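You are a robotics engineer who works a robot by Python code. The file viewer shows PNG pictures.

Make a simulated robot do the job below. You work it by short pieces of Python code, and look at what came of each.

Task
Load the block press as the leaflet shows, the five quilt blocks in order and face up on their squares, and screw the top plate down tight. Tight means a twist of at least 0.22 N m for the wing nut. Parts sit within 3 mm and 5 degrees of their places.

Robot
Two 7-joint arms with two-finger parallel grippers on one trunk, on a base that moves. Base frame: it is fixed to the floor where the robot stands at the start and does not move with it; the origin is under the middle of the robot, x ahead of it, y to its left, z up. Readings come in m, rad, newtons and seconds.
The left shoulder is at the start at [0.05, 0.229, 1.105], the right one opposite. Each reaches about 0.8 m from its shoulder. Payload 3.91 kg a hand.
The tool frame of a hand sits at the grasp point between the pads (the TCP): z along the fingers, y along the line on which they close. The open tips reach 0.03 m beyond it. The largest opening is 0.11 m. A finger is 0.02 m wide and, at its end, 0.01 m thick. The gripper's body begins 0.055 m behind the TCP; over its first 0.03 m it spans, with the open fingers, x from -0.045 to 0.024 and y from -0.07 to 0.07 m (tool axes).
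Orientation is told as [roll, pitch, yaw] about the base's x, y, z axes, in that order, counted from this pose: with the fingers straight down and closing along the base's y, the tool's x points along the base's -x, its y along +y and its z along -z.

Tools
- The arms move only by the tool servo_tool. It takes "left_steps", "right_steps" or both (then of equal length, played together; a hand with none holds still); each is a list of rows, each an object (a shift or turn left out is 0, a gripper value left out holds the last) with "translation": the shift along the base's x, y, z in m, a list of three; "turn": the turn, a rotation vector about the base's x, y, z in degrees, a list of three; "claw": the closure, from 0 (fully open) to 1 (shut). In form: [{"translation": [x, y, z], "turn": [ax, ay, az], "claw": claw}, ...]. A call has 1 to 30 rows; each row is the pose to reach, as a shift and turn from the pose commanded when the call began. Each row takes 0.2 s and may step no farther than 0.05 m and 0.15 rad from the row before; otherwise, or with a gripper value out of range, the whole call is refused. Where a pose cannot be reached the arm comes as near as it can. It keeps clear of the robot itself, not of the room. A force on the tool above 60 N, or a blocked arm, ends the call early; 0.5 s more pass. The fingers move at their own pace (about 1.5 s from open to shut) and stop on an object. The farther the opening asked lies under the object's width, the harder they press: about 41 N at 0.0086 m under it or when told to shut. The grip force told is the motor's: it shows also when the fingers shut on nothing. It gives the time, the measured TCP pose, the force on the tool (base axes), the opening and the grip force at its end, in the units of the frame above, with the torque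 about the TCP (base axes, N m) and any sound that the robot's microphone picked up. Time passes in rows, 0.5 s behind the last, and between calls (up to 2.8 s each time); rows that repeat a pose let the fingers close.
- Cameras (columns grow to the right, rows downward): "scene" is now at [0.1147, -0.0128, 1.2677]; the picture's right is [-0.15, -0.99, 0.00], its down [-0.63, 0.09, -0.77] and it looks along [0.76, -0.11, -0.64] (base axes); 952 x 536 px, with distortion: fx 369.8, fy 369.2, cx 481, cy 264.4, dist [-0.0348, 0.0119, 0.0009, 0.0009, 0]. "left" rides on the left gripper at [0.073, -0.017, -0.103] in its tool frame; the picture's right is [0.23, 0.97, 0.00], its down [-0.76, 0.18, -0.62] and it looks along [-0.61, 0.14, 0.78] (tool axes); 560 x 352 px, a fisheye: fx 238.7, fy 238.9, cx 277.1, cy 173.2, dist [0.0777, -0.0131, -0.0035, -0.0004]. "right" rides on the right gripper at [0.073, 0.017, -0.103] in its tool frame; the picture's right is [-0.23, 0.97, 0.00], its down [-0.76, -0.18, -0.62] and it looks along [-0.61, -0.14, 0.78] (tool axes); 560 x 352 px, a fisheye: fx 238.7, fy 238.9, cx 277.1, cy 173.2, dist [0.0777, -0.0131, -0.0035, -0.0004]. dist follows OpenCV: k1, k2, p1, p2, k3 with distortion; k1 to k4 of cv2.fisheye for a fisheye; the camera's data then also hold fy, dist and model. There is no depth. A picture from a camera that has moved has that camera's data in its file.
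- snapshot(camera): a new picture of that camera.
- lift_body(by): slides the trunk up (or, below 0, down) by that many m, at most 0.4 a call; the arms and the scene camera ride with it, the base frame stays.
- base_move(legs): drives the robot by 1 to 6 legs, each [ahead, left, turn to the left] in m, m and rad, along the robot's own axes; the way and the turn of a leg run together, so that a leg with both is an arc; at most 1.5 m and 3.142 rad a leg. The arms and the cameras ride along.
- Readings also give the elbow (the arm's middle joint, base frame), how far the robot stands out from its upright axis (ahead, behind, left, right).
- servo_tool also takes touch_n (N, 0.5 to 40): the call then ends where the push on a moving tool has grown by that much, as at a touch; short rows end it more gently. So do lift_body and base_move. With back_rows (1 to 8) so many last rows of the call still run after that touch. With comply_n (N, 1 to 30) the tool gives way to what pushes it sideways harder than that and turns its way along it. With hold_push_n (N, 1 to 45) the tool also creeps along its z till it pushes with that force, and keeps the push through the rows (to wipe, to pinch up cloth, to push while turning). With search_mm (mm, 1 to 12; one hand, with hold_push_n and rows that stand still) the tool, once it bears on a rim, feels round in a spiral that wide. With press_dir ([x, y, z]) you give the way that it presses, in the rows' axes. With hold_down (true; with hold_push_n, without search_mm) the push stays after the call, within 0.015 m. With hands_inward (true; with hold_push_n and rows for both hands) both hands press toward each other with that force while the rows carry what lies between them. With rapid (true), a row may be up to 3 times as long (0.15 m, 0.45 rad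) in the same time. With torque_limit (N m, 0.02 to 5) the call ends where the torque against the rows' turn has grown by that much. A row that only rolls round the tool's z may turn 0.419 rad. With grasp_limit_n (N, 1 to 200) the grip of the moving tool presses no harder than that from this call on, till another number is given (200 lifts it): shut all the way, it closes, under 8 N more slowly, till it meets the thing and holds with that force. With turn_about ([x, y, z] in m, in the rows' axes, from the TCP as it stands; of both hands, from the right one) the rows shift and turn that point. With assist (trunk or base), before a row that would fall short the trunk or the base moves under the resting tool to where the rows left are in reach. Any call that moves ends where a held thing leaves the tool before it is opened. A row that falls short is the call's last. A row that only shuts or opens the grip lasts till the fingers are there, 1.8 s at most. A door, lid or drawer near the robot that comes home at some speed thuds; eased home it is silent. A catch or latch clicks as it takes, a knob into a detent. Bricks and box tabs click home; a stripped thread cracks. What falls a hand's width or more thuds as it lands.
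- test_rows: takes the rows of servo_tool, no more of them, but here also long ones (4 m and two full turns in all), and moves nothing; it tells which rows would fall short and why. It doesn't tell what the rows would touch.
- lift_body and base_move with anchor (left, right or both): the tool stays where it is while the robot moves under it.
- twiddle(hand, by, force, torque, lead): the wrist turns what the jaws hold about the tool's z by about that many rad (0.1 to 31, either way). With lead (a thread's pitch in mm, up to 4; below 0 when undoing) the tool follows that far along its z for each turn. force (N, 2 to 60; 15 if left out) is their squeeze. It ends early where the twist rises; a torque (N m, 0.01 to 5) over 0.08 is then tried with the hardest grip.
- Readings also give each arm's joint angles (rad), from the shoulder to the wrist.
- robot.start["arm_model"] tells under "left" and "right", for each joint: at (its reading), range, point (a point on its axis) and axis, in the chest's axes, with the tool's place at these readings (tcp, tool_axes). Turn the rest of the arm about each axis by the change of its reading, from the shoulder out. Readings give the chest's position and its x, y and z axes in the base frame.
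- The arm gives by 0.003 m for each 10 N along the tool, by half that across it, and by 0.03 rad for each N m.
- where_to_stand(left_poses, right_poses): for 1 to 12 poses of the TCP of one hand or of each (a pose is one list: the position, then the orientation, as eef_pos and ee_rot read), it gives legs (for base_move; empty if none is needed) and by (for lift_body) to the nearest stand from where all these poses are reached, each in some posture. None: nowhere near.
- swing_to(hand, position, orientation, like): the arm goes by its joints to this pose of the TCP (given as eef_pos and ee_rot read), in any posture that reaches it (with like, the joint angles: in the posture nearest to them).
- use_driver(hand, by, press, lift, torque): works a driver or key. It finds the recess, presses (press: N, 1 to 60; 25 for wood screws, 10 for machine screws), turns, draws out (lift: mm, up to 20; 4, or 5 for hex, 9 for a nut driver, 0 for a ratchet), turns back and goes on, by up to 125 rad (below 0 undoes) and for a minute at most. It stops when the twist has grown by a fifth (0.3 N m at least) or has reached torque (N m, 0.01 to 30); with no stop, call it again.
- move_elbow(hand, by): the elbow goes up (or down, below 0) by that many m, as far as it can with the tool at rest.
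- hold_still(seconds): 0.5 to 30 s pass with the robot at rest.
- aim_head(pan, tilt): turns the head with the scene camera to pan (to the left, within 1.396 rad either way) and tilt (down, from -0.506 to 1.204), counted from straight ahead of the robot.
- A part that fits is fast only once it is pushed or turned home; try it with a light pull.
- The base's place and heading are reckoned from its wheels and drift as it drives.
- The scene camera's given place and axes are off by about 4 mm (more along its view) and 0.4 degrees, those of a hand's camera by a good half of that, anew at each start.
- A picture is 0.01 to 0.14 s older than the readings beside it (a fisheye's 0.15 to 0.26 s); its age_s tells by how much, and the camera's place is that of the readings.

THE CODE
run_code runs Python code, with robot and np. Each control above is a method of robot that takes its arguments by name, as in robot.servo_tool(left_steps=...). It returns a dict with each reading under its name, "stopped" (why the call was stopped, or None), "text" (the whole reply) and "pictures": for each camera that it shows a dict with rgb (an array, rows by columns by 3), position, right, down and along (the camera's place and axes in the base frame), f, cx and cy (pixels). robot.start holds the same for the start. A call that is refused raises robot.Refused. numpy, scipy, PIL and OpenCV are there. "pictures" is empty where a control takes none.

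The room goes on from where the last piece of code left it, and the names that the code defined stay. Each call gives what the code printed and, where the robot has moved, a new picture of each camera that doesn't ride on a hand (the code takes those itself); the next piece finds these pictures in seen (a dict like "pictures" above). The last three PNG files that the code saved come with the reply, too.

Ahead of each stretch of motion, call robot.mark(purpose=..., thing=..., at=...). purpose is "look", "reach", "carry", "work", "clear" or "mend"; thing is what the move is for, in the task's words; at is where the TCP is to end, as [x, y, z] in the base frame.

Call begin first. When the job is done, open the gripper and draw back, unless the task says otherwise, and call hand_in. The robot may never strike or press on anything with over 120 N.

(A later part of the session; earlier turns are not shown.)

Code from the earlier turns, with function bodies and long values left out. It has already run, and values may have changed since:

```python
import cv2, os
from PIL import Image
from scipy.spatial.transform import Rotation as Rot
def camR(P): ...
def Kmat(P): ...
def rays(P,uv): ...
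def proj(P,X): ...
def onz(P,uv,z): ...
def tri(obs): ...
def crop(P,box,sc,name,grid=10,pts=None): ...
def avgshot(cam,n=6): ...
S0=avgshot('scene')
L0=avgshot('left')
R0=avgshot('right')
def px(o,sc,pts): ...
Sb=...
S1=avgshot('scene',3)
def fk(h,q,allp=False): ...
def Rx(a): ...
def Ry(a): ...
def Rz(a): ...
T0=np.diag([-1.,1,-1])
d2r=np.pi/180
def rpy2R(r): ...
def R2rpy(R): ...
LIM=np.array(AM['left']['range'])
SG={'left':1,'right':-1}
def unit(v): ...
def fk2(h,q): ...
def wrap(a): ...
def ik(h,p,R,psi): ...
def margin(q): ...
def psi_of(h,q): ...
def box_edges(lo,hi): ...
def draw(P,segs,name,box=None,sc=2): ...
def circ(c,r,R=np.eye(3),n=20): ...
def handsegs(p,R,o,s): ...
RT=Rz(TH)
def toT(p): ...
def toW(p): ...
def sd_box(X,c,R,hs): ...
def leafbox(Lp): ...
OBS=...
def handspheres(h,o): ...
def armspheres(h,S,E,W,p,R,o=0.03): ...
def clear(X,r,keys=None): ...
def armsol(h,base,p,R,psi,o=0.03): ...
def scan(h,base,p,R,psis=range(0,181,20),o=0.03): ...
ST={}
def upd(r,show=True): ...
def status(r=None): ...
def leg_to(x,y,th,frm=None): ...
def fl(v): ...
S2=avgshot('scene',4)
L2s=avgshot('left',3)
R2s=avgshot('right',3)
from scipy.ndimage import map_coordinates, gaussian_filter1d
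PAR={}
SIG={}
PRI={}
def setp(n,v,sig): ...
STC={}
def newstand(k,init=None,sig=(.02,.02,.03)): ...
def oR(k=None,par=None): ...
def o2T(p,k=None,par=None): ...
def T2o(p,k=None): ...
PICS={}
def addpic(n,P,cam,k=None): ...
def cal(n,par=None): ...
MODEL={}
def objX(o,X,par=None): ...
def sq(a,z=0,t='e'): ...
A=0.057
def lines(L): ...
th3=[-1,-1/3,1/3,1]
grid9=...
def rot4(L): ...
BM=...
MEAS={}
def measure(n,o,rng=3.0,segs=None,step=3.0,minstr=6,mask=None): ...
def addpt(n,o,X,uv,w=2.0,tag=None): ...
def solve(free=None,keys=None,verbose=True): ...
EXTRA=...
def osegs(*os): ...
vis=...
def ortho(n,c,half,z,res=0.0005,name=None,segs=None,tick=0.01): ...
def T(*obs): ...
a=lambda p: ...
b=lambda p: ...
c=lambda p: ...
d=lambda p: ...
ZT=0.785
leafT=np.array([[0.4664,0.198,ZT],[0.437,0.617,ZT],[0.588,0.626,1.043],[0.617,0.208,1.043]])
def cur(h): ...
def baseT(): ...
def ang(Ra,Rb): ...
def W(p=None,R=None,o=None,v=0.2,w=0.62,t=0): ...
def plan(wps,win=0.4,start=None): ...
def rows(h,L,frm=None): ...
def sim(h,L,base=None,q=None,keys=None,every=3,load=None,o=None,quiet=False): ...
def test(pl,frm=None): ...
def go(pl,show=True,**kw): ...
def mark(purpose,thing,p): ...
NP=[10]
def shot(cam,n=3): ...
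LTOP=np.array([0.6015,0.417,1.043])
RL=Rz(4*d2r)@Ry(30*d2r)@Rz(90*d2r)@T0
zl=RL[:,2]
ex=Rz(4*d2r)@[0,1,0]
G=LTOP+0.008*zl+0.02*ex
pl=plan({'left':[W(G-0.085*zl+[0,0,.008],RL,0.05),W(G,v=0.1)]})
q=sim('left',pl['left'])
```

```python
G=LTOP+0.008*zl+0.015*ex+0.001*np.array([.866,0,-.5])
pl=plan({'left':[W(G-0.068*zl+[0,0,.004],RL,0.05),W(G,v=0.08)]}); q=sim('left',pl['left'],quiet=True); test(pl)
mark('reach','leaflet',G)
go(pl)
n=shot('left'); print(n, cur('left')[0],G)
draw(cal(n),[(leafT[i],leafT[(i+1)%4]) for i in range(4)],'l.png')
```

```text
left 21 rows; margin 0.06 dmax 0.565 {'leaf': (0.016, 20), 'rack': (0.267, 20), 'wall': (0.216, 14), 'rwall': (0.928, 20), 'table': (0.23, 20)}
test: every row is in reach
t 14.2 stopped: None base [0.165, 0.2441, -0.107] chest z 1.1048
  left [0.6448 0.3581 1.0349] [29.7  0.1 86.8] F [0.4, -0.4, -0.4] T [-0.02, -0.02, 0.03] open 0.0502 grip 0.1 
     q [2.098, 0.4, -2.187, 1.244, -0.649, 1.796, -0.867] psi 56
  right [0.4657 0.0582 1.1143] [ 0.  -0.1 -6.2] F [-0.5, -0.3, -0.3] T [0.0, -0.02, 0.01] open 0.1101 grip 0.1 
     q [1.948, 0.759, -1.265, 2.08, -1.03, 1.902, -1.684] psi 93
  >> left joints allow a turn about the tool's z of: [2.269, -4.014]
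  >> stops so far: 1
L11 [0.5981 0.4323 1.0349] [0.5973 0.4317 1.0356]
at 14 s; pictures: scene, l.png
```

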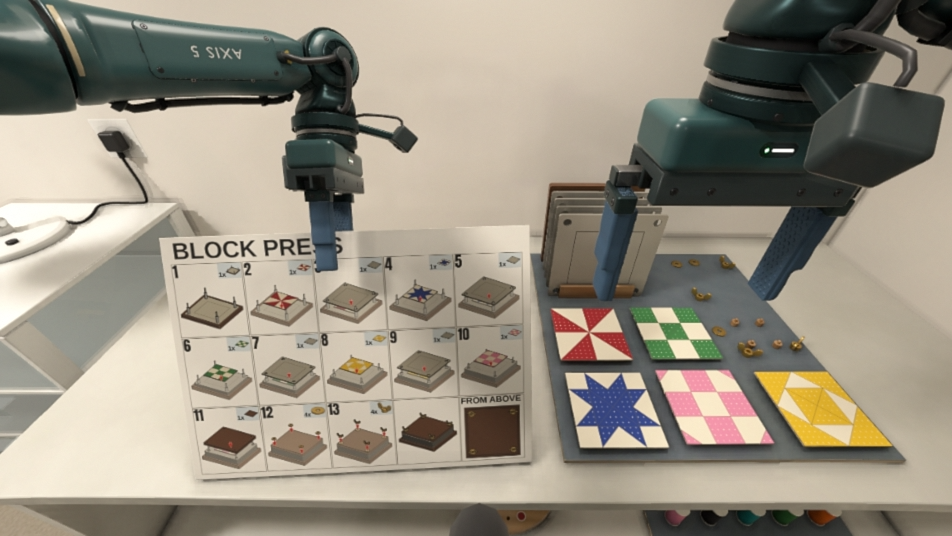

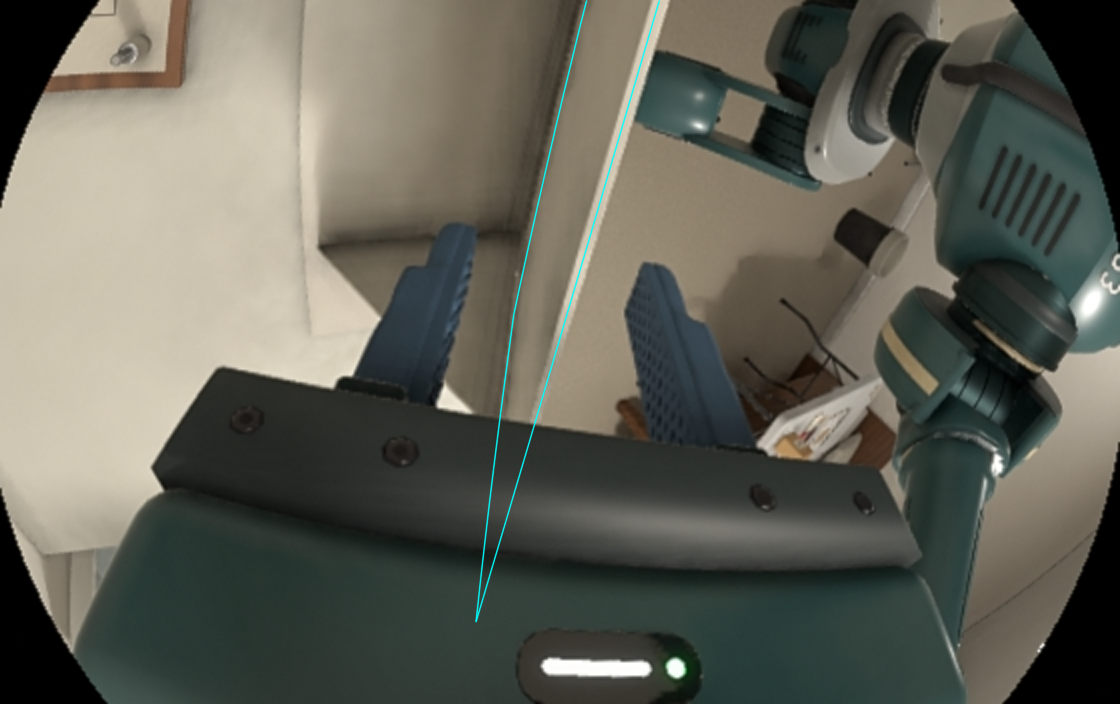

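```python
mark('reach','leaflet',G)
upd(robot.servo_tool(left_steps=[{'claw':1.0}]))
GL=cur('left')
if np.linalg.norm(ST['left_wrist_force'])<25:
    mark('carry','leaflet',GL[0]+[0,0,.03])
    upd(robot.servo_tool(left_steps=[{'translation':[0,0,z]} for z in (0.002,0.004,0.007,0.011,0.016,0.021,0.026,0.03)],touch_n=10))
```

```text
t 15.2 stopped: None base [0.165, 0.2441, -0.107] chest z 1.1048
  left [0.6449 0.3582 1.0351] [29.9 -0.1 86.9] F [-0.4, -0.8, -0.1] T [-0.02, 0.05, 0.04] open 0.0027 grip 41.0 
     q [2.096, 0.398, -2.187, 1.241, -0.648, 1.799, -0.869] psi 56
  right [0.4658 0.0581 1.1143] [ 0.  -0.1 -6.2] F [-0.5, -0.3, -0.4] T [-0.02, 0.0, -0.01] open 0.1101 grip 0.0 
     q [1.948, 0.759, -1.265, 2.08, -1.03, 1.902, -1.684] psi 93
  >> left_mean force: [0.05, -0.27, 0.04]
  >> right_mean force: [0.08, -0.24, 0.05]
  >> left joints allow a turn about the tool's z of: [2.269, -4.014]
  >> stops so far: 1
t 17.2 stopped: None base [0.165, 0.2441, -0.107] chest z 1.1048
  left [0.6455 0.3567 1.0657] [29.6 -0.1 87.1] F [0.0, 0.0, -3.2] T [0.02, -0.19, -0.01] open 0.0026 grip 40.7 
     q [2.131, 0.389, -2.162, 1.201, -0.634, 1.866, -0.86] psi 57
  right [0.4659 0.0582 1.1143] [ 0.  -0.1 -6.2] F [0.8, -0.2, 0.3] T [0.0, 0.0, -0.03] open 0.1101 grip 0.0 
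     q [1.948, 0.759, -1.265, 2.08, -1.03, 1.902, -1.684] psi 93
  >> left joints allow a turn about the tool's z of: [2.269, -4.014]
  >> stops so far: 1
at 17 s; pictures: scene
```

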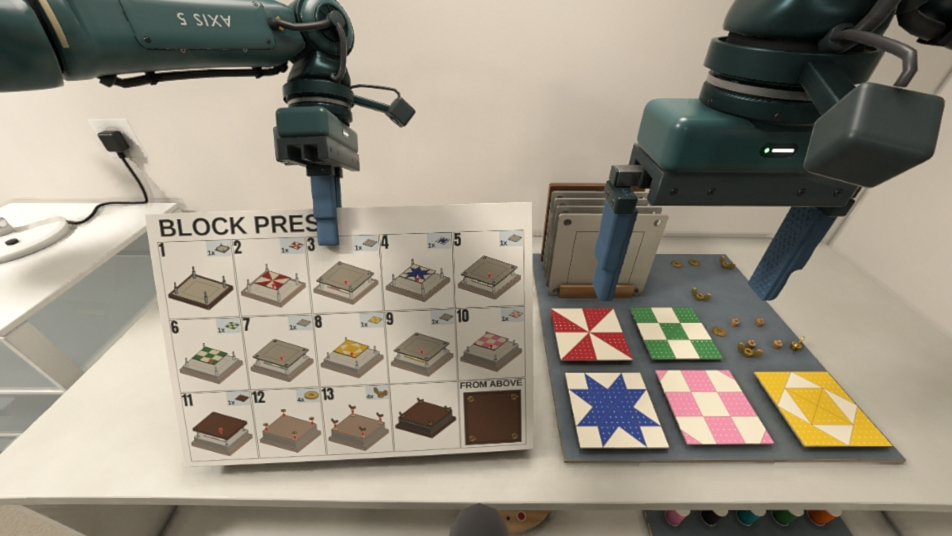

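```python
mark('look','leaflet',cur('left')[0])
upd(robot.aim_head(pan=0.85,tilt=0.4),False)
p0,R0_=cur('left'); rot=93; top=(0.645,0.782)
Rr=Rz((rot-4)*d2r); G2=np.array([*top,1.043])+Rr@(GL[0]-LTOP); RG2=Rr@GL[1]
pl=plan({'left':[W(p0+[0,.19,0],GL[1]),W(G2+[0,0,.028],RG2,w=.55),W(G2+[0,0,.008],v=.06)]}); sim('left',pl['left'],keys=['wall'],every=5); test(pl)
```

```text
0 [0.599 0.442 1.065] [ 2.13  0.4  -2.17  1.19 -0.64  1.88 -0.88] psi 57 d 0.527 dq 0.02
   5 [0.6   0.617 1.065] [ 2.24  0.61 -2.49  1.09 -0.73  1.95 -1.29] psi 51 d 0.543 dq 0.05
   10 [0.61  0.677 1.065] [ 2.18  0.71 -2.5   0.85 -0.64  1.98 -1.  ] psi 54 d 0.572 dq 0.06
   15 [0.62  0.732 1.064] [ 2.13  0.8  -2.48  0.66 -0.56  1.93 -0.66] psi 57 d 0.590 dq 0.07
   20 [0.629 0.779 1.055] [ 2.1   0.9  -2.4   0.59 -0.58  1.81 -0.32] psi 63 d 0.595 dq 0.06
   22 [0.63  0.779 1.043] [ 2.09  0.92 -2.4   0.62 -0.58  1.78 -0.32] psi 63 d 0.593 dq 0.01
left 23 rows; margin 0.02 dmax 0.596 {'wall': (0.245, 6)}
test: every row is in reach
at 19 s; pictures: scene
```

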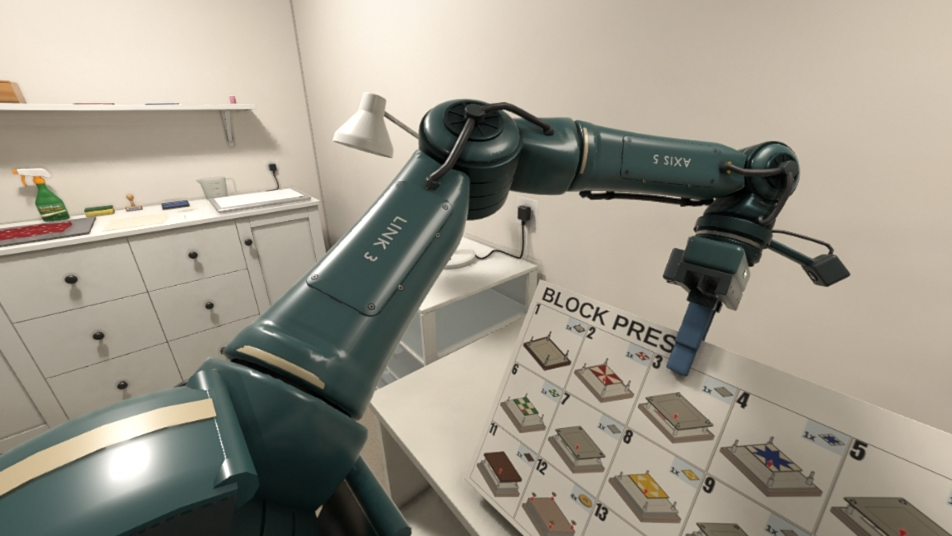

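```python
mark('carry','leaflet',G2)
go(pl)
p0,R0_=cur('left')
if not ST['stopped']:
    dz=G2[2]-p0[2]
    upd(robot.servo_tool(left_steps=[{'translation':[0,0,dz*f]} for f in (0.35,0.65,0.85,1.0,1.15)],touch_n=2.5))
print(cur('left')[0],G2)
```

```text
t 23.8 stopped: None base [0.165, 0.2441, -0.107] chest z 1.109
  left [0.7165 0.7011 1.0429] [ 30.    0.1 175.9] F [-0.2, -0.8, -2.8] T [0.16, 0.01, -0.02] open 0.0026 grip 41.1 
     q [2.021, 0.974, -2.171, 0.644, -0.745, 1.805, -0.278] psi 74
  right [0.466  0.0583 1.1142] [ 0.  -0.1 -6.2] F [0.4, -0.5, 0.6] T [0.01, -0.01, 0.01] open 0.1101 grip 0.0 
     q [1.941, 0.763, -1.269, 2.089, -1.037, 1.895, -1.684] psi 93
  >> left joints allow a turn about the tool's z of: [2.793, -3.316]
  >> stops so far: 1
t 25.5 stopped: stopped in row 5 (left hand): the force on the tool changed by as much as was asked; the commanded pose now lies on the row's line, as far along as the tool got base [0.165, 0.2441, -0.107] chest z 1.1089
  left [0.7161 0.7004 1.0348] [ 30.    0.1 176. ] F [-0.4, -0.3, -3.1] T [0.12, 0.04, -0.01] open 0.0026 grip 40.7 
     q [2.007, 0.979, -2.166, 0.654, -0.745, 1.791, -0.281] psi 73
  right [0.4659 0.0583 1.1142] [ 0.  -0.1 -6.2] F [0.2, -0.4, -0.8] T [-0.04, -0.02, 0.0] open 0.1101 grip 0.1 
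     q [1.941, 0.763, -1.269, 2.089, -1.037, 1.895, -1.684] psi 93
  >> left joints allow a turn about the tool's z of: [2.793, -3.316]
  >> stops so far: 1
  >> stopped in row 5 (left hand): the force on the tool changed by as much as was asked; the commanded pose now lies on the row's line, as far along as the tool got
[0.6279 0.7807 1.0348] [0.6296 0.7789 1.0351]
at 26 s; pictures: scene
```

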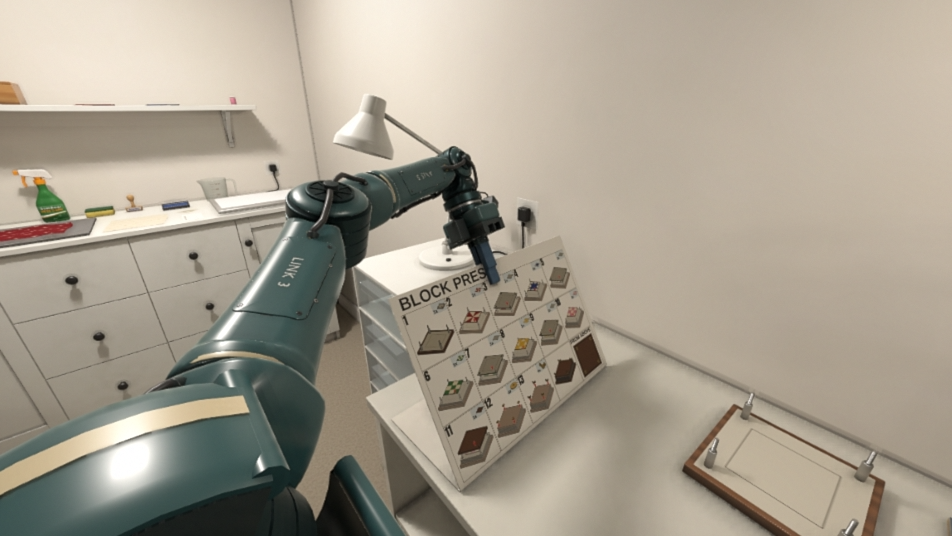

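```python
GL2=cur('left'); Rr=GL2[1]@GL[1].T
leafT0=leafT.copy(); leafT=(leafT0-GL[0])@Rr.T+GL2[0]; OBS['leaf']=leafbox(leafT); print(leafT)
TILT=25*d2r; LEAN=3*d2r
def pair(c,yaw,half):
    """c: point midway between the two finger-tip centres; returns poses"""
    out={}
    for h in SG:
        R=Rz(yaw)@Rx(-SG[h]*LEAN)@Ry(-TILT)@Rz(np.pi if h=='left' else 0)@T0
        out[h]=(np.array(c)+Rz(yaw)@[0,SG[h]*half,0]-0.03*R[:,2],R)
    return out
c=PAR['red'][:3]+[0.002,0,-0.0043]
pre=pair(c+[-0.01,0,0.045],0,0.072)
p0,R0_=cur('left'); z=R0_[:,2]; pr,Rr0=cur('right')
wl=[W(o=0.05,t=0.5),W(p0-0.055*z+[-0.07,0,0],v=.15),W([0.58,0.62,1.07],Rz(-5*d2r)@Ry(-5*d2r)@Rx(-15*d2r)@Rz(np.pi)@T0,0.0,v=.25),W([0.62,0.25,0.96],pre['left'][1],v=.28),W(pre['left'][0],v=.2)]
wr=[W(),W(),W(pr+[0.04,-0.06,-0.03],Ry(-8*d2r)@Rr0,0.0),W([0.61,-0.01,0.96],pre['right'][1]),W(pre['right'][0])]
pl=plan({'left':wl,'right':wr}); ql=sim('left',pl['left']); qr=sim('right',pl['right']); test(pl)
g=pair(c,0,0.0665); pp=pair([0.811,0.322,0.806],-2*d2r,0.0665)
p2=plan({h:[W(*g[h]),W(g[h][0]+[0,0,.08]),W(pp[h][0]+[-.1,-.05,.08]),W(pp[h][0]+[0,0,.07],pp[h][1]),W(*pp[h])] for h in SG},start=pre)
sim('left',p2['left'],q=ql,o=0,every=5); sim('right',p2['right'],q=qr,o=0,every=5)
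test({h:pl[h]+p2[h] for h in SG})
```

```text
[[0.8609 0.6445 0.7858]
 [0.4415 0.6217 0.7846]
 [0.4341 0.7736 1.0421]
 [0.8525 0.796  1.0434]]
   0 [0.628 0.781 1.035] [ 2.01  0.98 -2.17  0.66 -0.75  1.79 -0.28] psi 73 d 0.590 dq 0.01
   3 [0.614 0.786 1.044] [ 2.06  1.03 -2.16  0.72 -0.78  1.8  -0.26] psi 76 d 0.585 dq 0.05
   6 [0.562 0.785 1.079] [ 2.31  1.22 -2.18  1.02 -0.92  1.85 -0.11] psi 88 d 0.552 dq 0.16
   9 [0.577 0.646 1.071] [ 2.31  1.2  -2.07  1.57 -1.05  1.62  0.27] psi 88 d 0.460 dq 0.14
   12 [0.594 0.491 1.031] [ 2.21  0.96 -2.03  1.89 -1.23  1.26  0.77] psi 76 d 0.390 dq 0.18
   15 [0.611 0.332 0.984] [ 2.15  0.44 -2.08  1.88 -1.47  1.02  1.36] psi 58 d 0.391 dq 0.19
   18 [0.632 0.213 0.924] [ 1.99  0.01 -2.1   1.59 -1.6   0.99  1.6 ] psi 52 d 0.457 dq 0.11
   21 [0.651 0.157 0.868] [ 1.83 -0.2  -2.14  1.3  -1.61  0.96  1.57] psi 52 d 0.511 dq 0.04
left 22 rows; margin 0.15 dmax 0.590 {'leaf': (-0.001, 0), 'rack': (0.093, 21), 'wall': (0.267, 1), 'rwall': (0.691, 21), 'table': (0.079, 21)}
   0 [0.456 0.113 1.114] [ 1.94  0.77 -1.27  2.09 -1.04  1.89 -1.69] psi 93 d 0.341 dq 0.00
   3 [0.456 0.113 1.114] [ 1.94  0.77 -1.27  2.09 -1.04  1.89 -1.69] psi 93 d 0.341 dq 0.00
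   6 [0.461 0.106 1.111] [ 1.94  0.79 -1.29  2.1  -1.06  1.89 -1.72] psi 93 d 0.338 dq 0.03
   9 [0.491 0.062 1.088] [ 1.95  0.96 -1.39  2.14 -1.22  1.82 -1.9 ] psi 93 d 0.327 dq 0.06
   12 [0.536 0.031 1.041] [ 1.85  1.08 -1.47  2.16 -1.48  1.66 -2.05] psi 93 d 0.323 dq 0.09
   15 [0.585 0.004 0.988] [ 1.66  1.15 -1.48  2.12 -1.74  1.46 -2.15] psi 93 d 0.334 dq 0.08
   18 [ 0.626 -0.002  0.924] [ 1.41  1.12 -1.43  2.01 -1.95  1.3  -2.19] psi 93 d 0.360 dq 0.09
   21 [0.651 0.01  0.868] [ 1.28  1.02 -1.43  1.89 -2.07  1.21 -2.18] psi 93 d 0.389 dq 0.02
right 22 rows; margin 0.11 dmax 0.389 {'leaf': (0.541, 0), 'rack': (0.113, 21), 'wall': (0.33, 21), 'rwall': (0.289, 16), 'table': (0.079, 21)}
test: every row is in reach
   0 [0.653 0.155 0.858] [ 1.81 -0.21 -2.16  1.27 -1.61  0.95  1.56] psi 52 d 0.515 dq 0.02
   5 [0.675 0.219 0.907] [ 1.92 -0.01 -2.14  1.42 -1.57  0.95  1.46] psi 52 d 0.490 dq 0.10
   10 [0.761 0.37  0.907] [ 1.88  0.29 -2.2   1.3  -1.47  0.85  0.99] psi 55 d 0.510 dq 0.18
   14 [0.801 0.39  0.833] [ 1.65  0.24 -2.16  1.   -1.46  0.77  0.79] psi 58 d 0.554 dq 0.02
left 15 rows; margin 0.17 dmax 0.554 {'leaf': (0.17, 14), 'rack': (0.078, 2), 'wall': (0.144, 13), 'rwall': (0.686, 2), 'table': (0.044, 14)}
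   0 [0.653 0.011 0.858] [ 1.25  1.   -1.43  1.87 -2.09  1.19 -2.18] psi 93 d 0.394 dq 0.02
   5 [0.673 0.083 0.907] [ 1.44  0.8  -1.5   1.81 -2.02  1.31 -2.06] psi 93 d 0.407 dq 0.11
   10 [0.756 0.235 0.907] [ 1.49  0.23 -1.54  1.21 -2.01  1.29 -2.06] psi 93 d 0.525 dq 0.23
   14 [0.796 0.255 0.833] [ 1.38  0.02 -1.58  0.79 -2.01  1.11 -2.2 ] psi 93 d 0.578 dq 0.02
right 15 rows; margin 0.42 dmax 0.578 {'leaf': (0.34, 14), 'rack': (0.043, 10), 'wall': (0.185, 13), 'rwall': (0.315, 0), 'table': (0.044, 14)}
test: every row is in reach
at 26 s; pictures: scene
```

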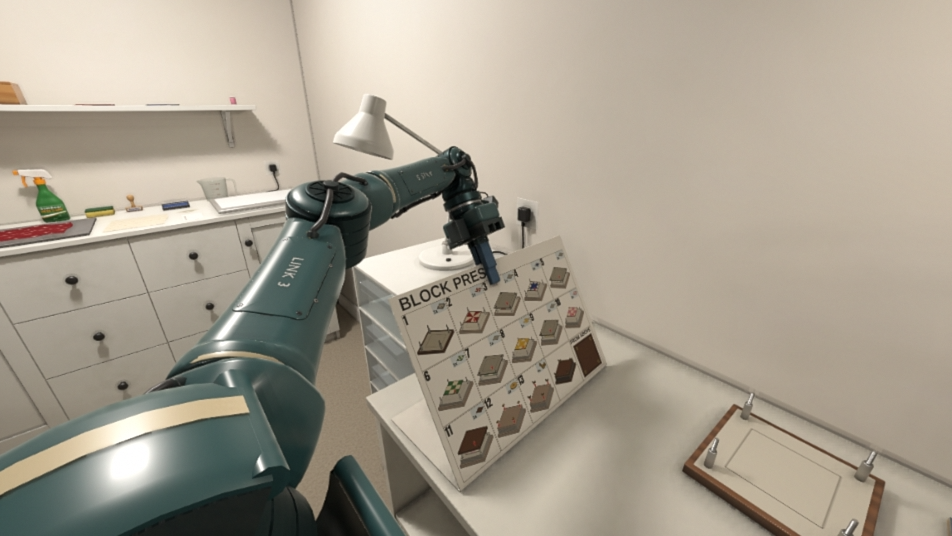

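```python
def handspheres(h,o):
    s=SG[h]; L=[]
    for sy in (1,-1):
        for z in (-0.05,-0.03,-0.01): L.append((0,sy*(o/2+.007),z,.012))
        for z in (0.005,0.015,0.025):
            for x in (-.005,.005): L.append((x,sy*(o/2+.005),z,.0065))
    for x in (-.012,.012):
      for y in (-.043,-.015,.015,.043):
        for z in (-.066,-.09): L.append((x,y,z,.014))
    L+=[(0.079,-s*.018,-.112,.02),(0.05,-s*.015,-.135,.02),(0,0,-.12,.038),(0,0,-.15,.04)]
    return np.array(L)
p0,R0_=cur('left'); z=R0_[:,2]
w1=p0-0.072*z+[-0.10,0,0.004]
pa=plan({'left':[W(o=0.04,t=0.5),W(w1,v=.15),W(w1+[0.015,-0.09,0.01],v=.2)]})
q=sim('left',pa['left'],every=1,keys=['leaf'],o=0.04); test(pa)
print([round(clear(*armsol('left',baseT(),p,R,ps*d2r,0.04)[1],['leaf'])['leaf'],3) for ps in (80,) for p,R,o in pa['left']])
print([round(clear(*[x[-20:] for x in armsol('left',baseT(),p,R,ps*d2r,0.04)[1]],['leaf'])['leaf'],3) for ps in (100,) for p,R,o in pa['left']])
```

```text
0 [0.628 0.781 1.035] [ 2.01  0.98 -2.17  0.66 -0.75  1.79 -0.28] psi 73 d 0.590 dq 0.01
   1 [0.628 0.781 1.035] [ 2.01  0.98 -2.17  0.66 -0.75  1.79 -0.28] psi 73 d 0.590 dq 0.00
   2 [0.626 0.781 1.036] [ 2.02  0.99 -2.18  0.67 -0.74  1.79 -0.28] psi 73 d 0.589 dq 0.01
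   3 [0.614 0.786 1.044] [ 2.06  1.04 -2.16  0.73 -0.78  1.8  -0.25] psi 76 d 0.584 dq 0.06
   4 [0.591 0.794 1.059] [ 2.16  1.1  -2.2   0.81 -0.81  1.82 -0.23] psi 79 d 0.576 dq 0.10
   5 [0.567 0.802 1.074] [ 2.24  1.17 -2.17  0.88 -0.88  1.88 -0.19] psi 85 d 0.569 dq 0.07
   6 [0.544 0.81  1.089] [ 2.36  1.22 -2.24  0.93 -0.9   1.92 -0.17] psi 88 d 0.564 dq 0.12
   7 [0.532 0.8   1.101] [ 2.46  1.26 -2.27  1.02 -0.91  1.93 -0.11] psi 91 d 0.552 dq 0.10
   8 [0.534 0.768 1.107] [ 2.47  1.29 -2.22  1.16 -0.91  1.9   0.02] psi 94 d 0.532 dq 0.14
   9 [0.539 0.737 1.11 ] [ 2.48  1.29 -2.21  1.26 -0.88  1.85  0.12] psi 94 d 0.516 dq 0.10
   10 [0.541 0.727 1.111] [ 2.48  1.29 -2.2   1.3  -0.88  1.84  0.15] psi 94 d 0.510 dq 0.03
left 11 rows; margin 0.07 dmax 0.590 {'leaf': (0.011, 2)}
test: every row is in reach
[0.011, 0.011, 0.011, 0.014, 0.013, 0.017, 0.029, 0.031, 0.022, 0.037, 0.046]
[0.053, 0.053, 0.054, 0.061, 0.078, 0.095, 0.114, 0.126, 0.127, 0.125, 0.124]
at 26 s; pictures: scene
```

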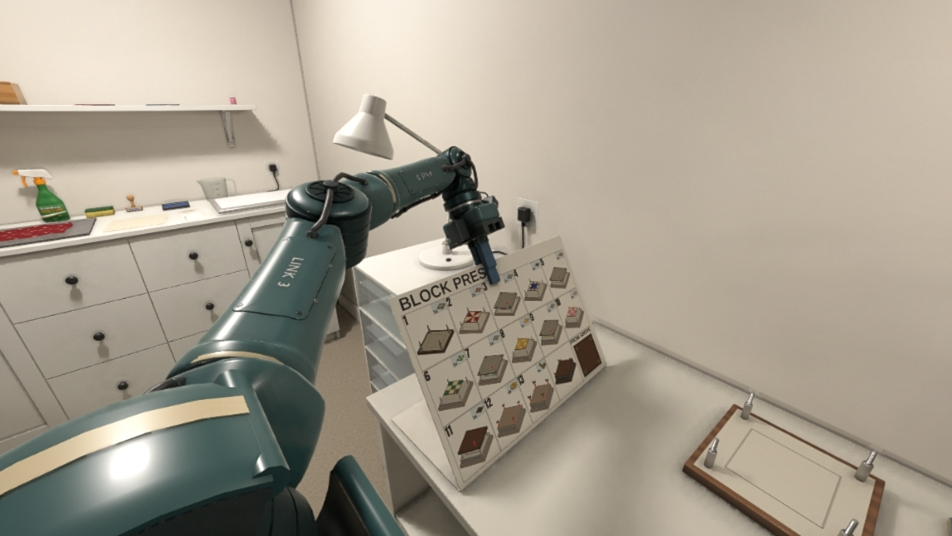

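```python
mark('clear','leaflet',pa['left'][-1][0])
go(pa)
nleaf=shot('scene',2); draw(cal(nleaf),[(leafT[i],leafT[(i+1)%4]) for i in range(4)],'a.png',(300,100,750,536),2)
upd(robot.aim_head(pan=-0.2,tilt=0.66),False)
p0,R0_=cur('left'); pr,Rr0=cur('right')
wl=[W([0.59,0.52,1.10],Ry(-8*d2r)@Rx(-8*d2r)@Rz(np.pi)@T0,0.0,v=.24),W([0.625,0.22,0.96],pre['left'][1],v=.24),W(pre['left'][0],v=.18)]
wr=[W(pr+[0.05,-0.06,-0.03],Ry(-8*d2r)@Rr0,0.0),W([0.615,0.0,0.96],pre['right'][1]),W(pre['right'][0])]
pl=plan({'left':wl,'right':wr}); ql=sim('left',pl['left'],o=.04); qr=sim('right',pl['right'],quiet=True); test(pl)
for ps in (90,110): print([round(clear(*armsol('left',baseT(),p,R,ps*d2r,0.04)[1],['leaf'])['leaf'],3) for p,R,o in pl['left']])
```

```text
t 28.6 stopped: None base [0.165, 0.2441, -0.107] chest z 1.1098
  left [0.6231 0.6575 1.1103] [ 30.   -0.1 175.9] F [-0.5, 0.5, 0.5] T [-0.01, -0.02, 0.01] open 0.0398 grip 0.1 
     q [2.44, 1.297, -2.147, 1.297, -0.89, 1.847, 0.157] psi 95
  right [0.4657 0.0583 1.1141] [ 0.  -0.1 -6.2] F [-0.6, 0.6, 0.0] T [0.01, -0.01, 0.03] open 0.1101 grip 0.0 
     q [1.937, 0.764, -1.271, 2.093, -1.04, 1.892, -1.684] psi 93
  >> left joints allow a turn about the tool's z of: [3.142, -2.793]
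  >> stops so far: 1
   0 [0.544 0.715 1.11 ] [ 2.43  1.3  -2.13  1.35 -0.91  1.82  0.19] psi 96 d 0.501 dq 0.05
   3 [0.573 0.591 1.104] [ 2.46  1.11 -2.16  1.68 -0.99  1.54  0.51] psi 84 d 0.437 dq 0.11
   6 [0.597 0.462 1.073] [ 2.35  0.79 -2.1   1.83 -1.12  1.29  0.87] psi 69 d 0.404 dq 0.12
   9 [0.612 0.334 1.013] [ 2.26  0.4  -2.13  1.83 -1.3   1.02  1.27] psi 54 d 0.403 dq 0.14
   12 [0.627 0.218 0.952] [ 2.13 -0.01 -2.16  1.62 -1.45  0.92  1.56] psi 45 d 0.450 dq 0.13
   15 [0.649 0.162 0.876] [ 1.92 -0.22 -2.23  1.33 -1.5   0.88  1.57] psi 45 d 0.505 dq 0.09
   16 [0.651 0.157 0.868] [ 1.9  -0.24 -2.24  1.29 -1.5   0.87  1.56] psi 45 d 0.511 dq 0.04
left 17 rows; margin 0.16 dmax 0.511 {'leaf': (0.062, 0), 'rack': (0.093, 16), 'wall': (0.295, 16), 'rwall': (0.692, 16), 'table': (0.052, 16)}
right 17 rows; margin 0.12 dmax 0.390 {'leaf': (0.541, 0), 'rack': (0.1, 16), 'wall': (0.317, 16), 'rwall': (0.294, 11), 'table': (0.052, 16)}
test: every row is in reach
[0.055, 0.081, 0.115, 0.138, 0.129, 0.113, 0.1, 0.094, 0.1, 0.117, 0.141, 0.17, 0.193, 0.206, 0.215, 0.224, 0.227]
[0.055, 0.081, 0.089, 0.076, 0.056, 0.043, 0.039, 0.049, 0.07, 0.093, 0.117, 0.145, 0.167, 0.18, 0.19, 0.2, 0.204]
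at 30 s; pictures: scene, a.png
```

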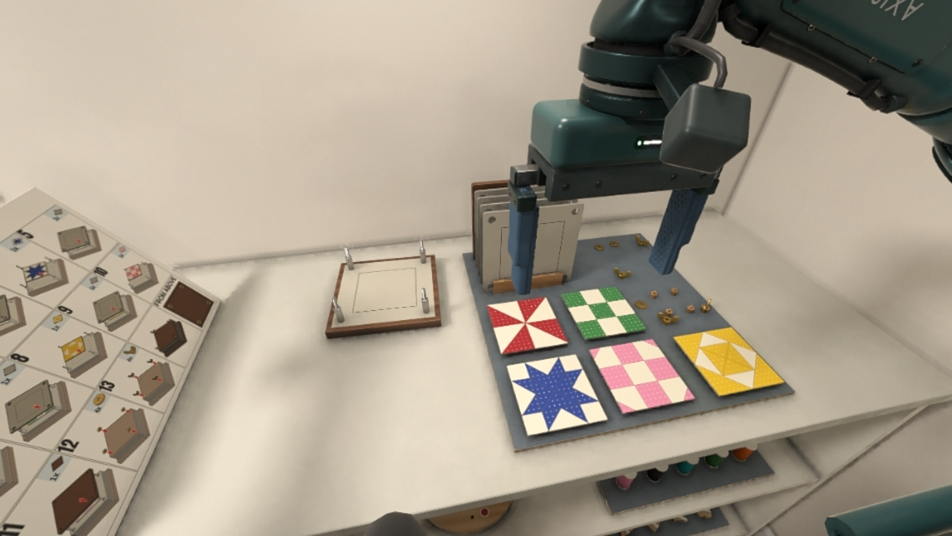

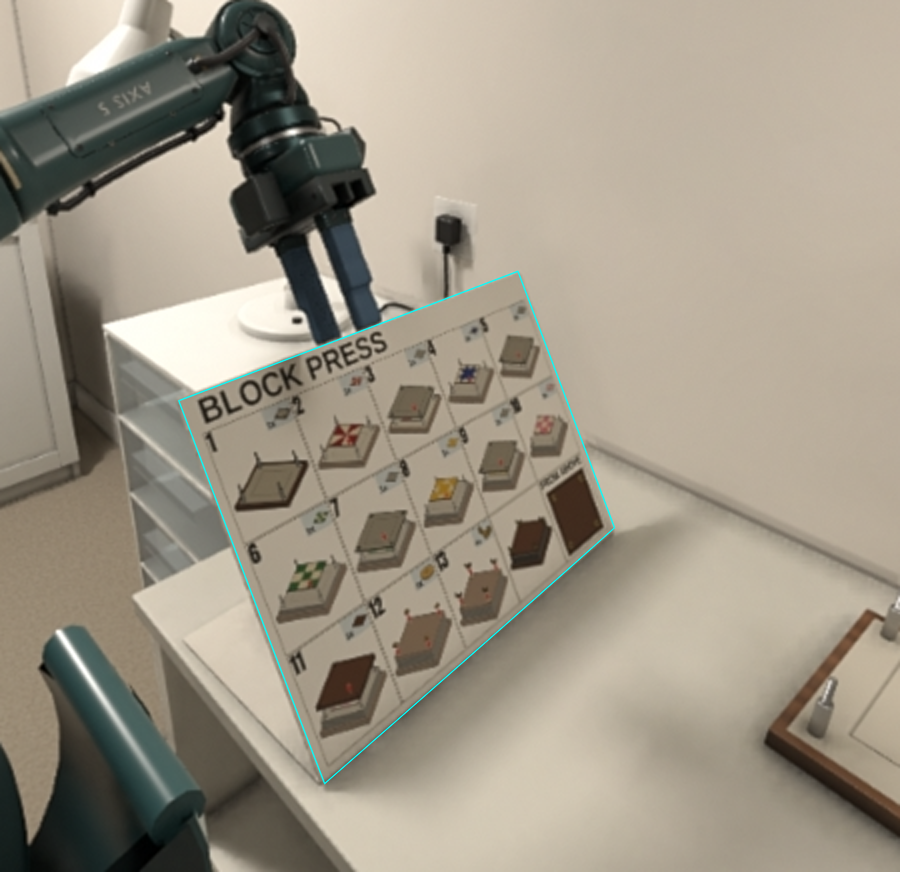

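```python
nS=shot('scene',4)
setp('press',[0.809,0.322,0.8015,-2*d2r,1],[.02,.02,.01,.05,.02])
MODEL['press']=sq(0.058,0,'l')+sq(0.09,0,'e')
for it in range(3):
    for n in (nS,'L2',nleaf): measure(n,'press',3 if it==0 else 2,minstr=3)
    solve(['press'],verbose=False)
print(PAR['press'])
ortho(nS,(0.81,0.322),0.12,PAR['press'][2],0.0003,'a.png',osegs('press'))
mark('reach','red quilt block',pair(c,0,0.0665)['left'][0])
go(pl)
nl=shot('left'); nr=shot('right'); ns=shot('scene',2)
draw(cal(nl),osegs('red','green'),'l.png'); draw(cal(nr),osegs('red','green','blue','pink'),'r.png')
```

```text
[ 0.8081  0.3221  0.8032 -0.0408  0.9916]
t 34.0 stopped: None base [0.1649, 0.2441, -0.107] chest z 1.1101
  left [0.663  0.0762 0.8698] [  3.3  25.  174.8] F [-0.1, 0.7, 0.5] T [0.03, 0.01, 0.01] open 0.0 grip 31.6 
     q [1.826, -0.199, -2.14, 1.293, -1.609, 0.962, 1.569] psi 53
  right [ 0.6454 -0.0679  0.8693] [  3.2 -24.9  -8.3] F [-0.7, -0.6, -0.2] T [-0.02, 0.03, 0.01] open 0.0 grip 28.1 
     q [1.45, 1.019, -1.642, 1.894, -2.026, 1.129, -2.135] psi 87
  >> left joints allow a turn about the tool's z of: [4.538, -1.396]
  >> right joints allow a turn about the tool's z of: [5.934, -0.873]
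  >> stops so far: 1
at 34 s; pictures: scene, a.png, l.png, r.png
```

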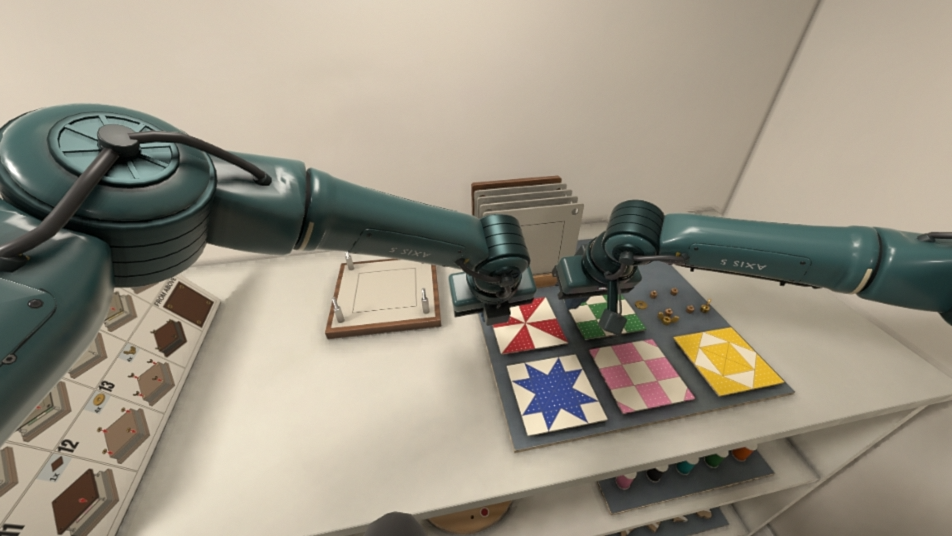

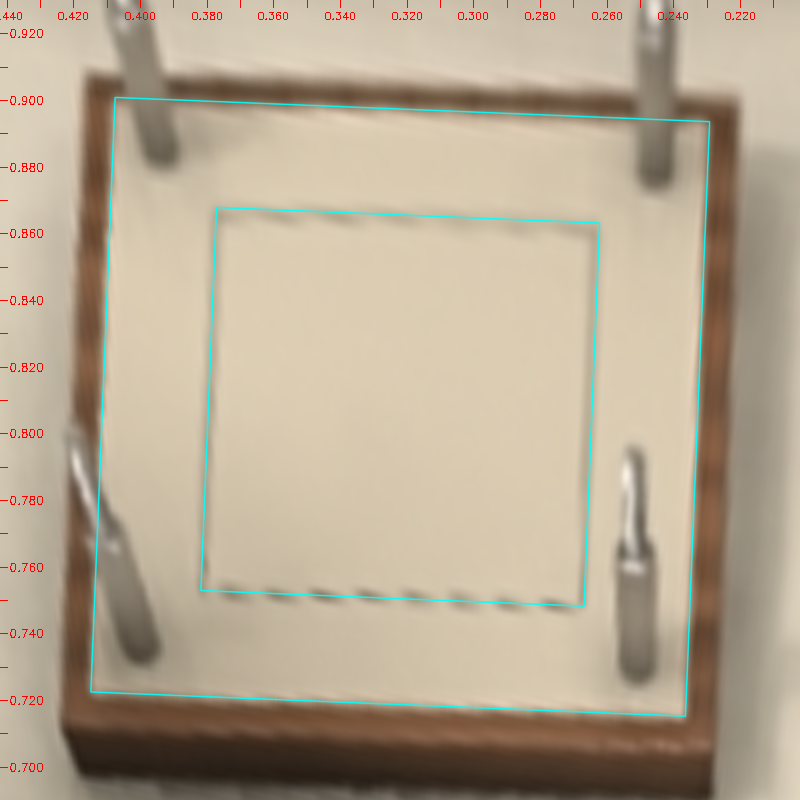

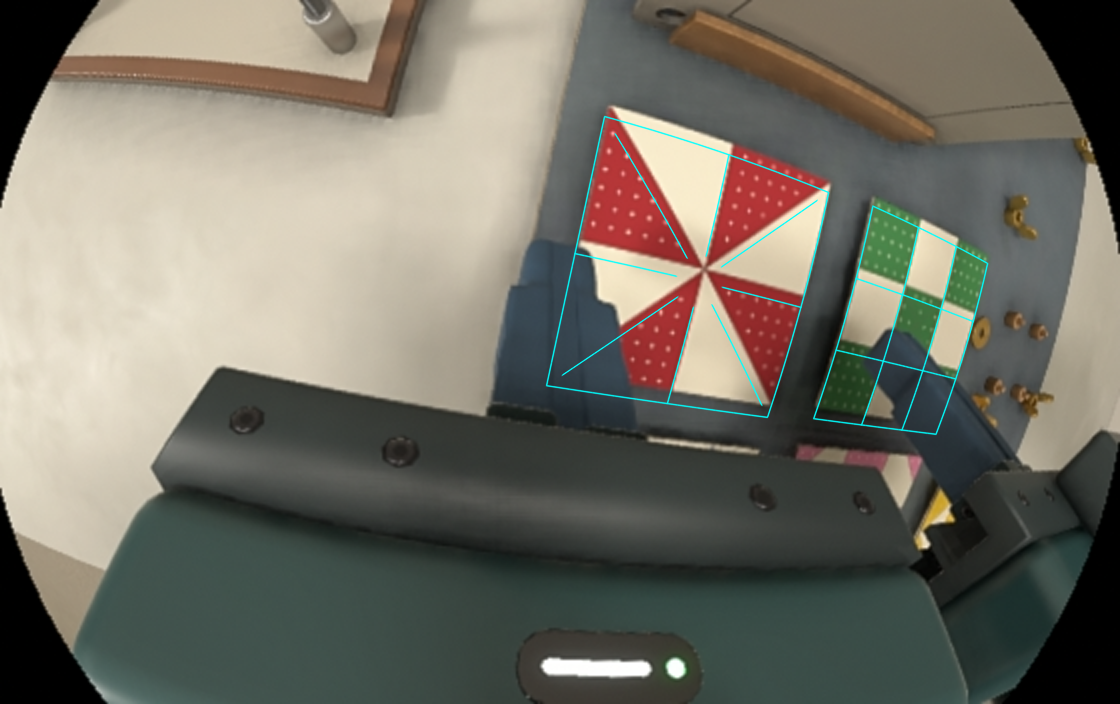

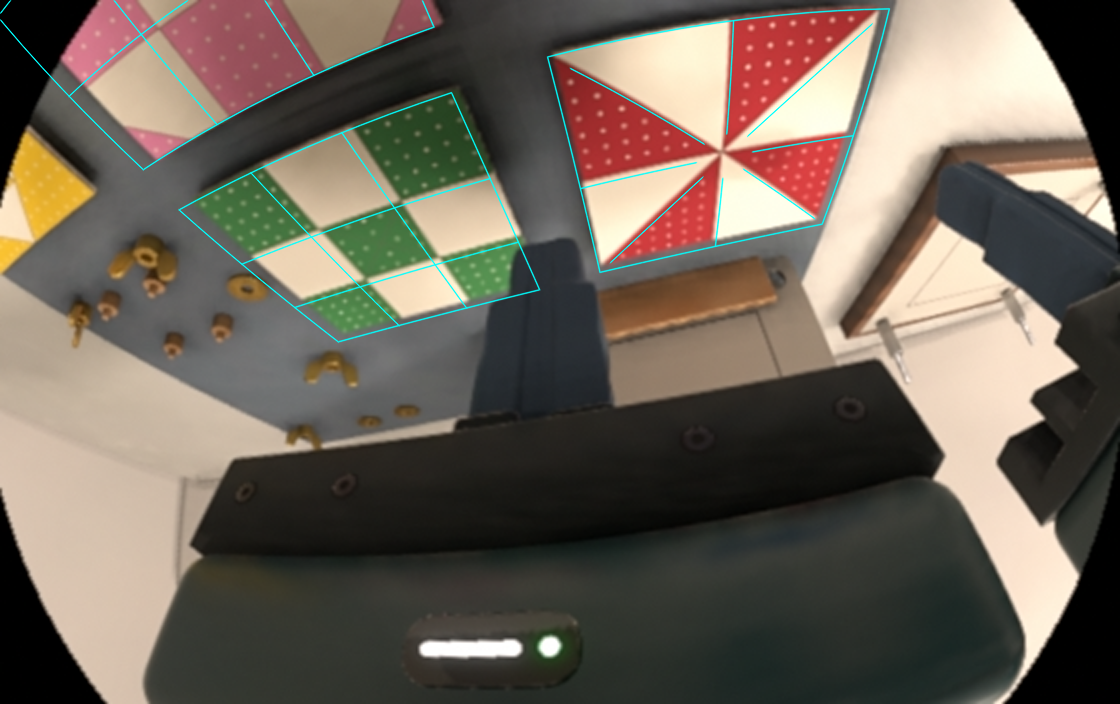

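```python
nl2=shot('left'); nr2=shot('right')
for a_,b_ in ((nl,nl2),(nr,nr2)):
    print(PICS[a_]['position'],PICS[b_]['position'],PICS[a_]['age_s'],PICS[b_]['age_s'],np.abs(PICS[a_]['rgb']-PICS[b_]['rgb']).mean())
draw(cal(nl2),osegs('red','green'),'l.png'); draw(cal(nr2),osegs('red','green','blue','pink'),'r.png')
```

```text
[0.6899 0.0972 0.9921] [0.6899 0.0972 0.9921] 0.19 0.19 6.5629125
[ 0.5383 -0.0398  0.9312] [ 0.5383 -0.0398  0.9312] 0.255 0.255 3.9965322
at 34 s; pictures: l.png, r.png
```

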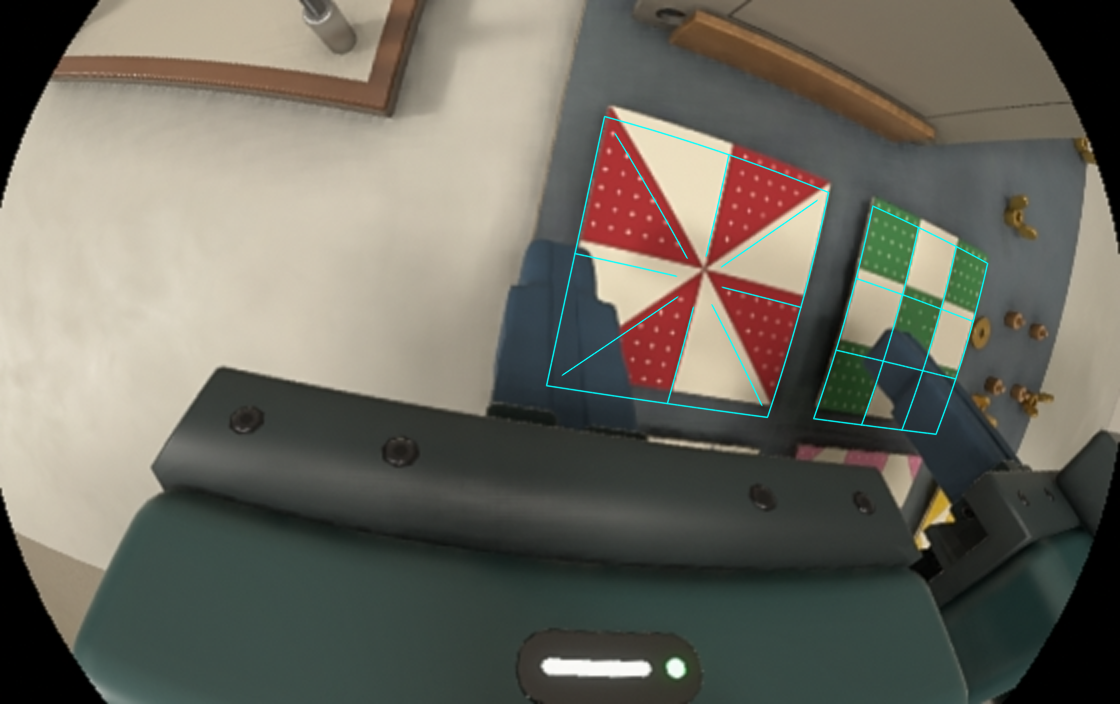

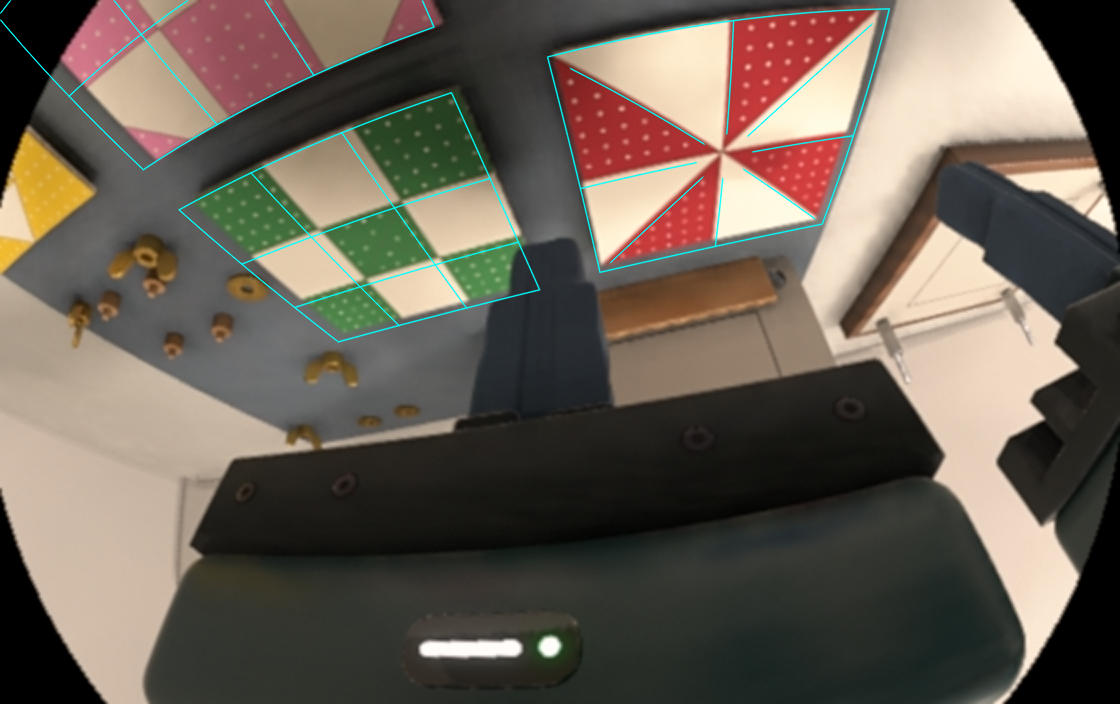

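```python
def fingermask(n,hands=None,grow=0.004):
    P=cal(n); H,Wd=P['rgb'].shape[:2]; m=np.zeros((H,Wd),np.uint8)
    for h in SG:
        p,R=cur(h); o=ST[h+'_opening']; g=grow
        bxs=[((-.01-g,sy*(o/2-g),-.055),(.01+g,sy*(o/2+.015+g),.005+g)) for sy in (1,-1)]+[((-.01-g,sy*(o/2-g),0),(.01+g,sy*(o/2+.01+g),.03+g)) for sy in (1,-1)]+[((-.024,-.056,-.102),(.024,.056,-.054))]
        for lo,hi in bxs:
            X=np.vstack([np.linspace(a,b,6) for a,b in box_edges(lo,hi)])@R.T+p
            if ((X-P['position'])@P['along']).min()<-0.02: continue
            cv2.fillConvexPoly(m,cv2.convexHull(np.clip(proj(P,X),-2000,3000).astype(np.int32)),1)
    if P['model']=='fisheye':
        yy,xx=np.mgrid[:H,:Wd]; m[np.hypot(xx-P['cx'],yy-P['cy'])>268]=1
    PICS[n]['mask']=m; return m
for n in (nl2,nr2): fingermask(n)
addpt(nl2,'red',(0,0,0),(351.8,134),tag='c'); addpt(nr2,'red',(0,0,0),(361,75.7),tag='c'); addpt(nr2,'green',(-A/3,-A/3,0),(158.3,115.3),tag='c'); addpt(nl2,'red',(A,A,0),(304.5,52.7),tag='d')
solve(verbose=False)
for k in list(MEAS):
    if len(k)==3: del MEAS[k]
vis.update({nl2:['red','green'],nr2:['red','green','pink','press'],nS:list(Sb)+['press'],nleaf:['press'],'L2':['press'],ns:['press','blue','pink','yellow']})
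vis[nr2].remove('press')
def refit(names,rng=2,it=2,**kw):
    for i in range(it):
        for n in names:
            for o in vis[n]: measure(n,o,rng if i==0 else 2,mask=PICS[n].get('mask'),minstr=3)
        solve(verbose=(i==it-1)*kw.get('verbose',1),free=kw.get('free'))
refit(list(vis),3,3,verbose=2)
draw(cal(nl2),osegs('red','green','press'),'l.png'); draw(cal(nr2),osegs('red','green','blue','pink','press'),'r.png')
```

```text
blue [0.5383 0.0807 0.7981 0.0015 1.0062] +- [0.0005 0.0003 0.001  0.0022]
cam_left [-0.0008 -0.0017  0.0009 -0.0053  0.0033  0.0014] +- [0.0005 0.0008 0.0008 0.0021]
cam_right [-0.0024  0.0072 -0.0005  0.0059  0.0057 -0.0017] +- [0.0006 0.0008 0.0005 0.0009]
cam_scene [ 0.0019  0.0009 -0.0022  0.0011  0.0019  0.0023] +- [0.0005 0.0008 0.0003 0.0007]
green [ 0.6798 -0.0619  0.7979  0.0008  1.0061] +- [0.0006 0.0004 0.0009 0.0024]
pink [ 0.543  -0.0591  0.798   0.0032  1.0063] +- [0.0005 0.0004 0.001  0.002 ]
press [ 0.8139  0.324   0.8014 -0.04    0.997 ] +- [0.0009 0.0005 0.001  0.0032]
red [0.6772 0.0835 0.798  0.0015 1.0062] +- [0.0006 0.0004 0.0009 0.0018]
st0 [-0.  0.  0.] +- [0. 0. 0.]
st1 [0.001  0.0016 0.0048] +- [0.0004 0.0005 0.0009]
yellow [ 0.5397 -0.2111  0.7981  0.0006  1.0061] +- [0.0005 0.0005 0.001  0.0037]
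{'S0/red': (95, 0.1), 'S0/green': (98, 0.12), 'S0/blue': (109, 0.11), 'S0/pink': (114, 0.19), 'S0/yellow': (121, 0.16), 'S1/red': (108, 0.12), 'S1/green': (110, 0.12), 'S1/pink': (122, 0.19), 'S1/yellow': (129, 0.21), 'L0/pink': (104, 0.23), 'L0/blue': (110, 0.14), 'L0/green': (94, 0.11), 'R0/pink': (101, 0.27), 'R0/yellow': (105, 0.09), 'S2/red': (107, 0.08), 'S2/green': (116, 0.2), 'S2/blue': (133, 0.09), 'S2/pink': (145, 0.24), 'S2/yellow': (144, 0.25), 'R2/red': (97, 0.15), 'R2/blue': (110, 0.16), 'R2/pink': (107, 0.24), 'R2/yellow': (102, 0.16), 'R2/green': (93, 0.14), 'S13/press': (79, 0.22), 'L2/press': (69, 0.22), 'S12/press': (73, 0.38), 'L17/red': (102, 0.14), 'L17/green': (84, 0.17), 'R18/red': (117, 0.1), 'R18/green': (146, 0.19), 'R18/pink': (42, 0.22), 'S13/red': (106, 0.13), 'S13/green': (108, 0.14), 'S13/blue': (127, 0.12), 'S13/pink': (129, 0.27), 'S13/yellow': (134, 0.22), 'S16/press': (77, 0.23), 'S16/blue': (127, 0.1), 'S16/pink': (129, 0.26), 'S16/yellow': (134, 0.24)}
at 34 s; pictures: l.png, r.png
```

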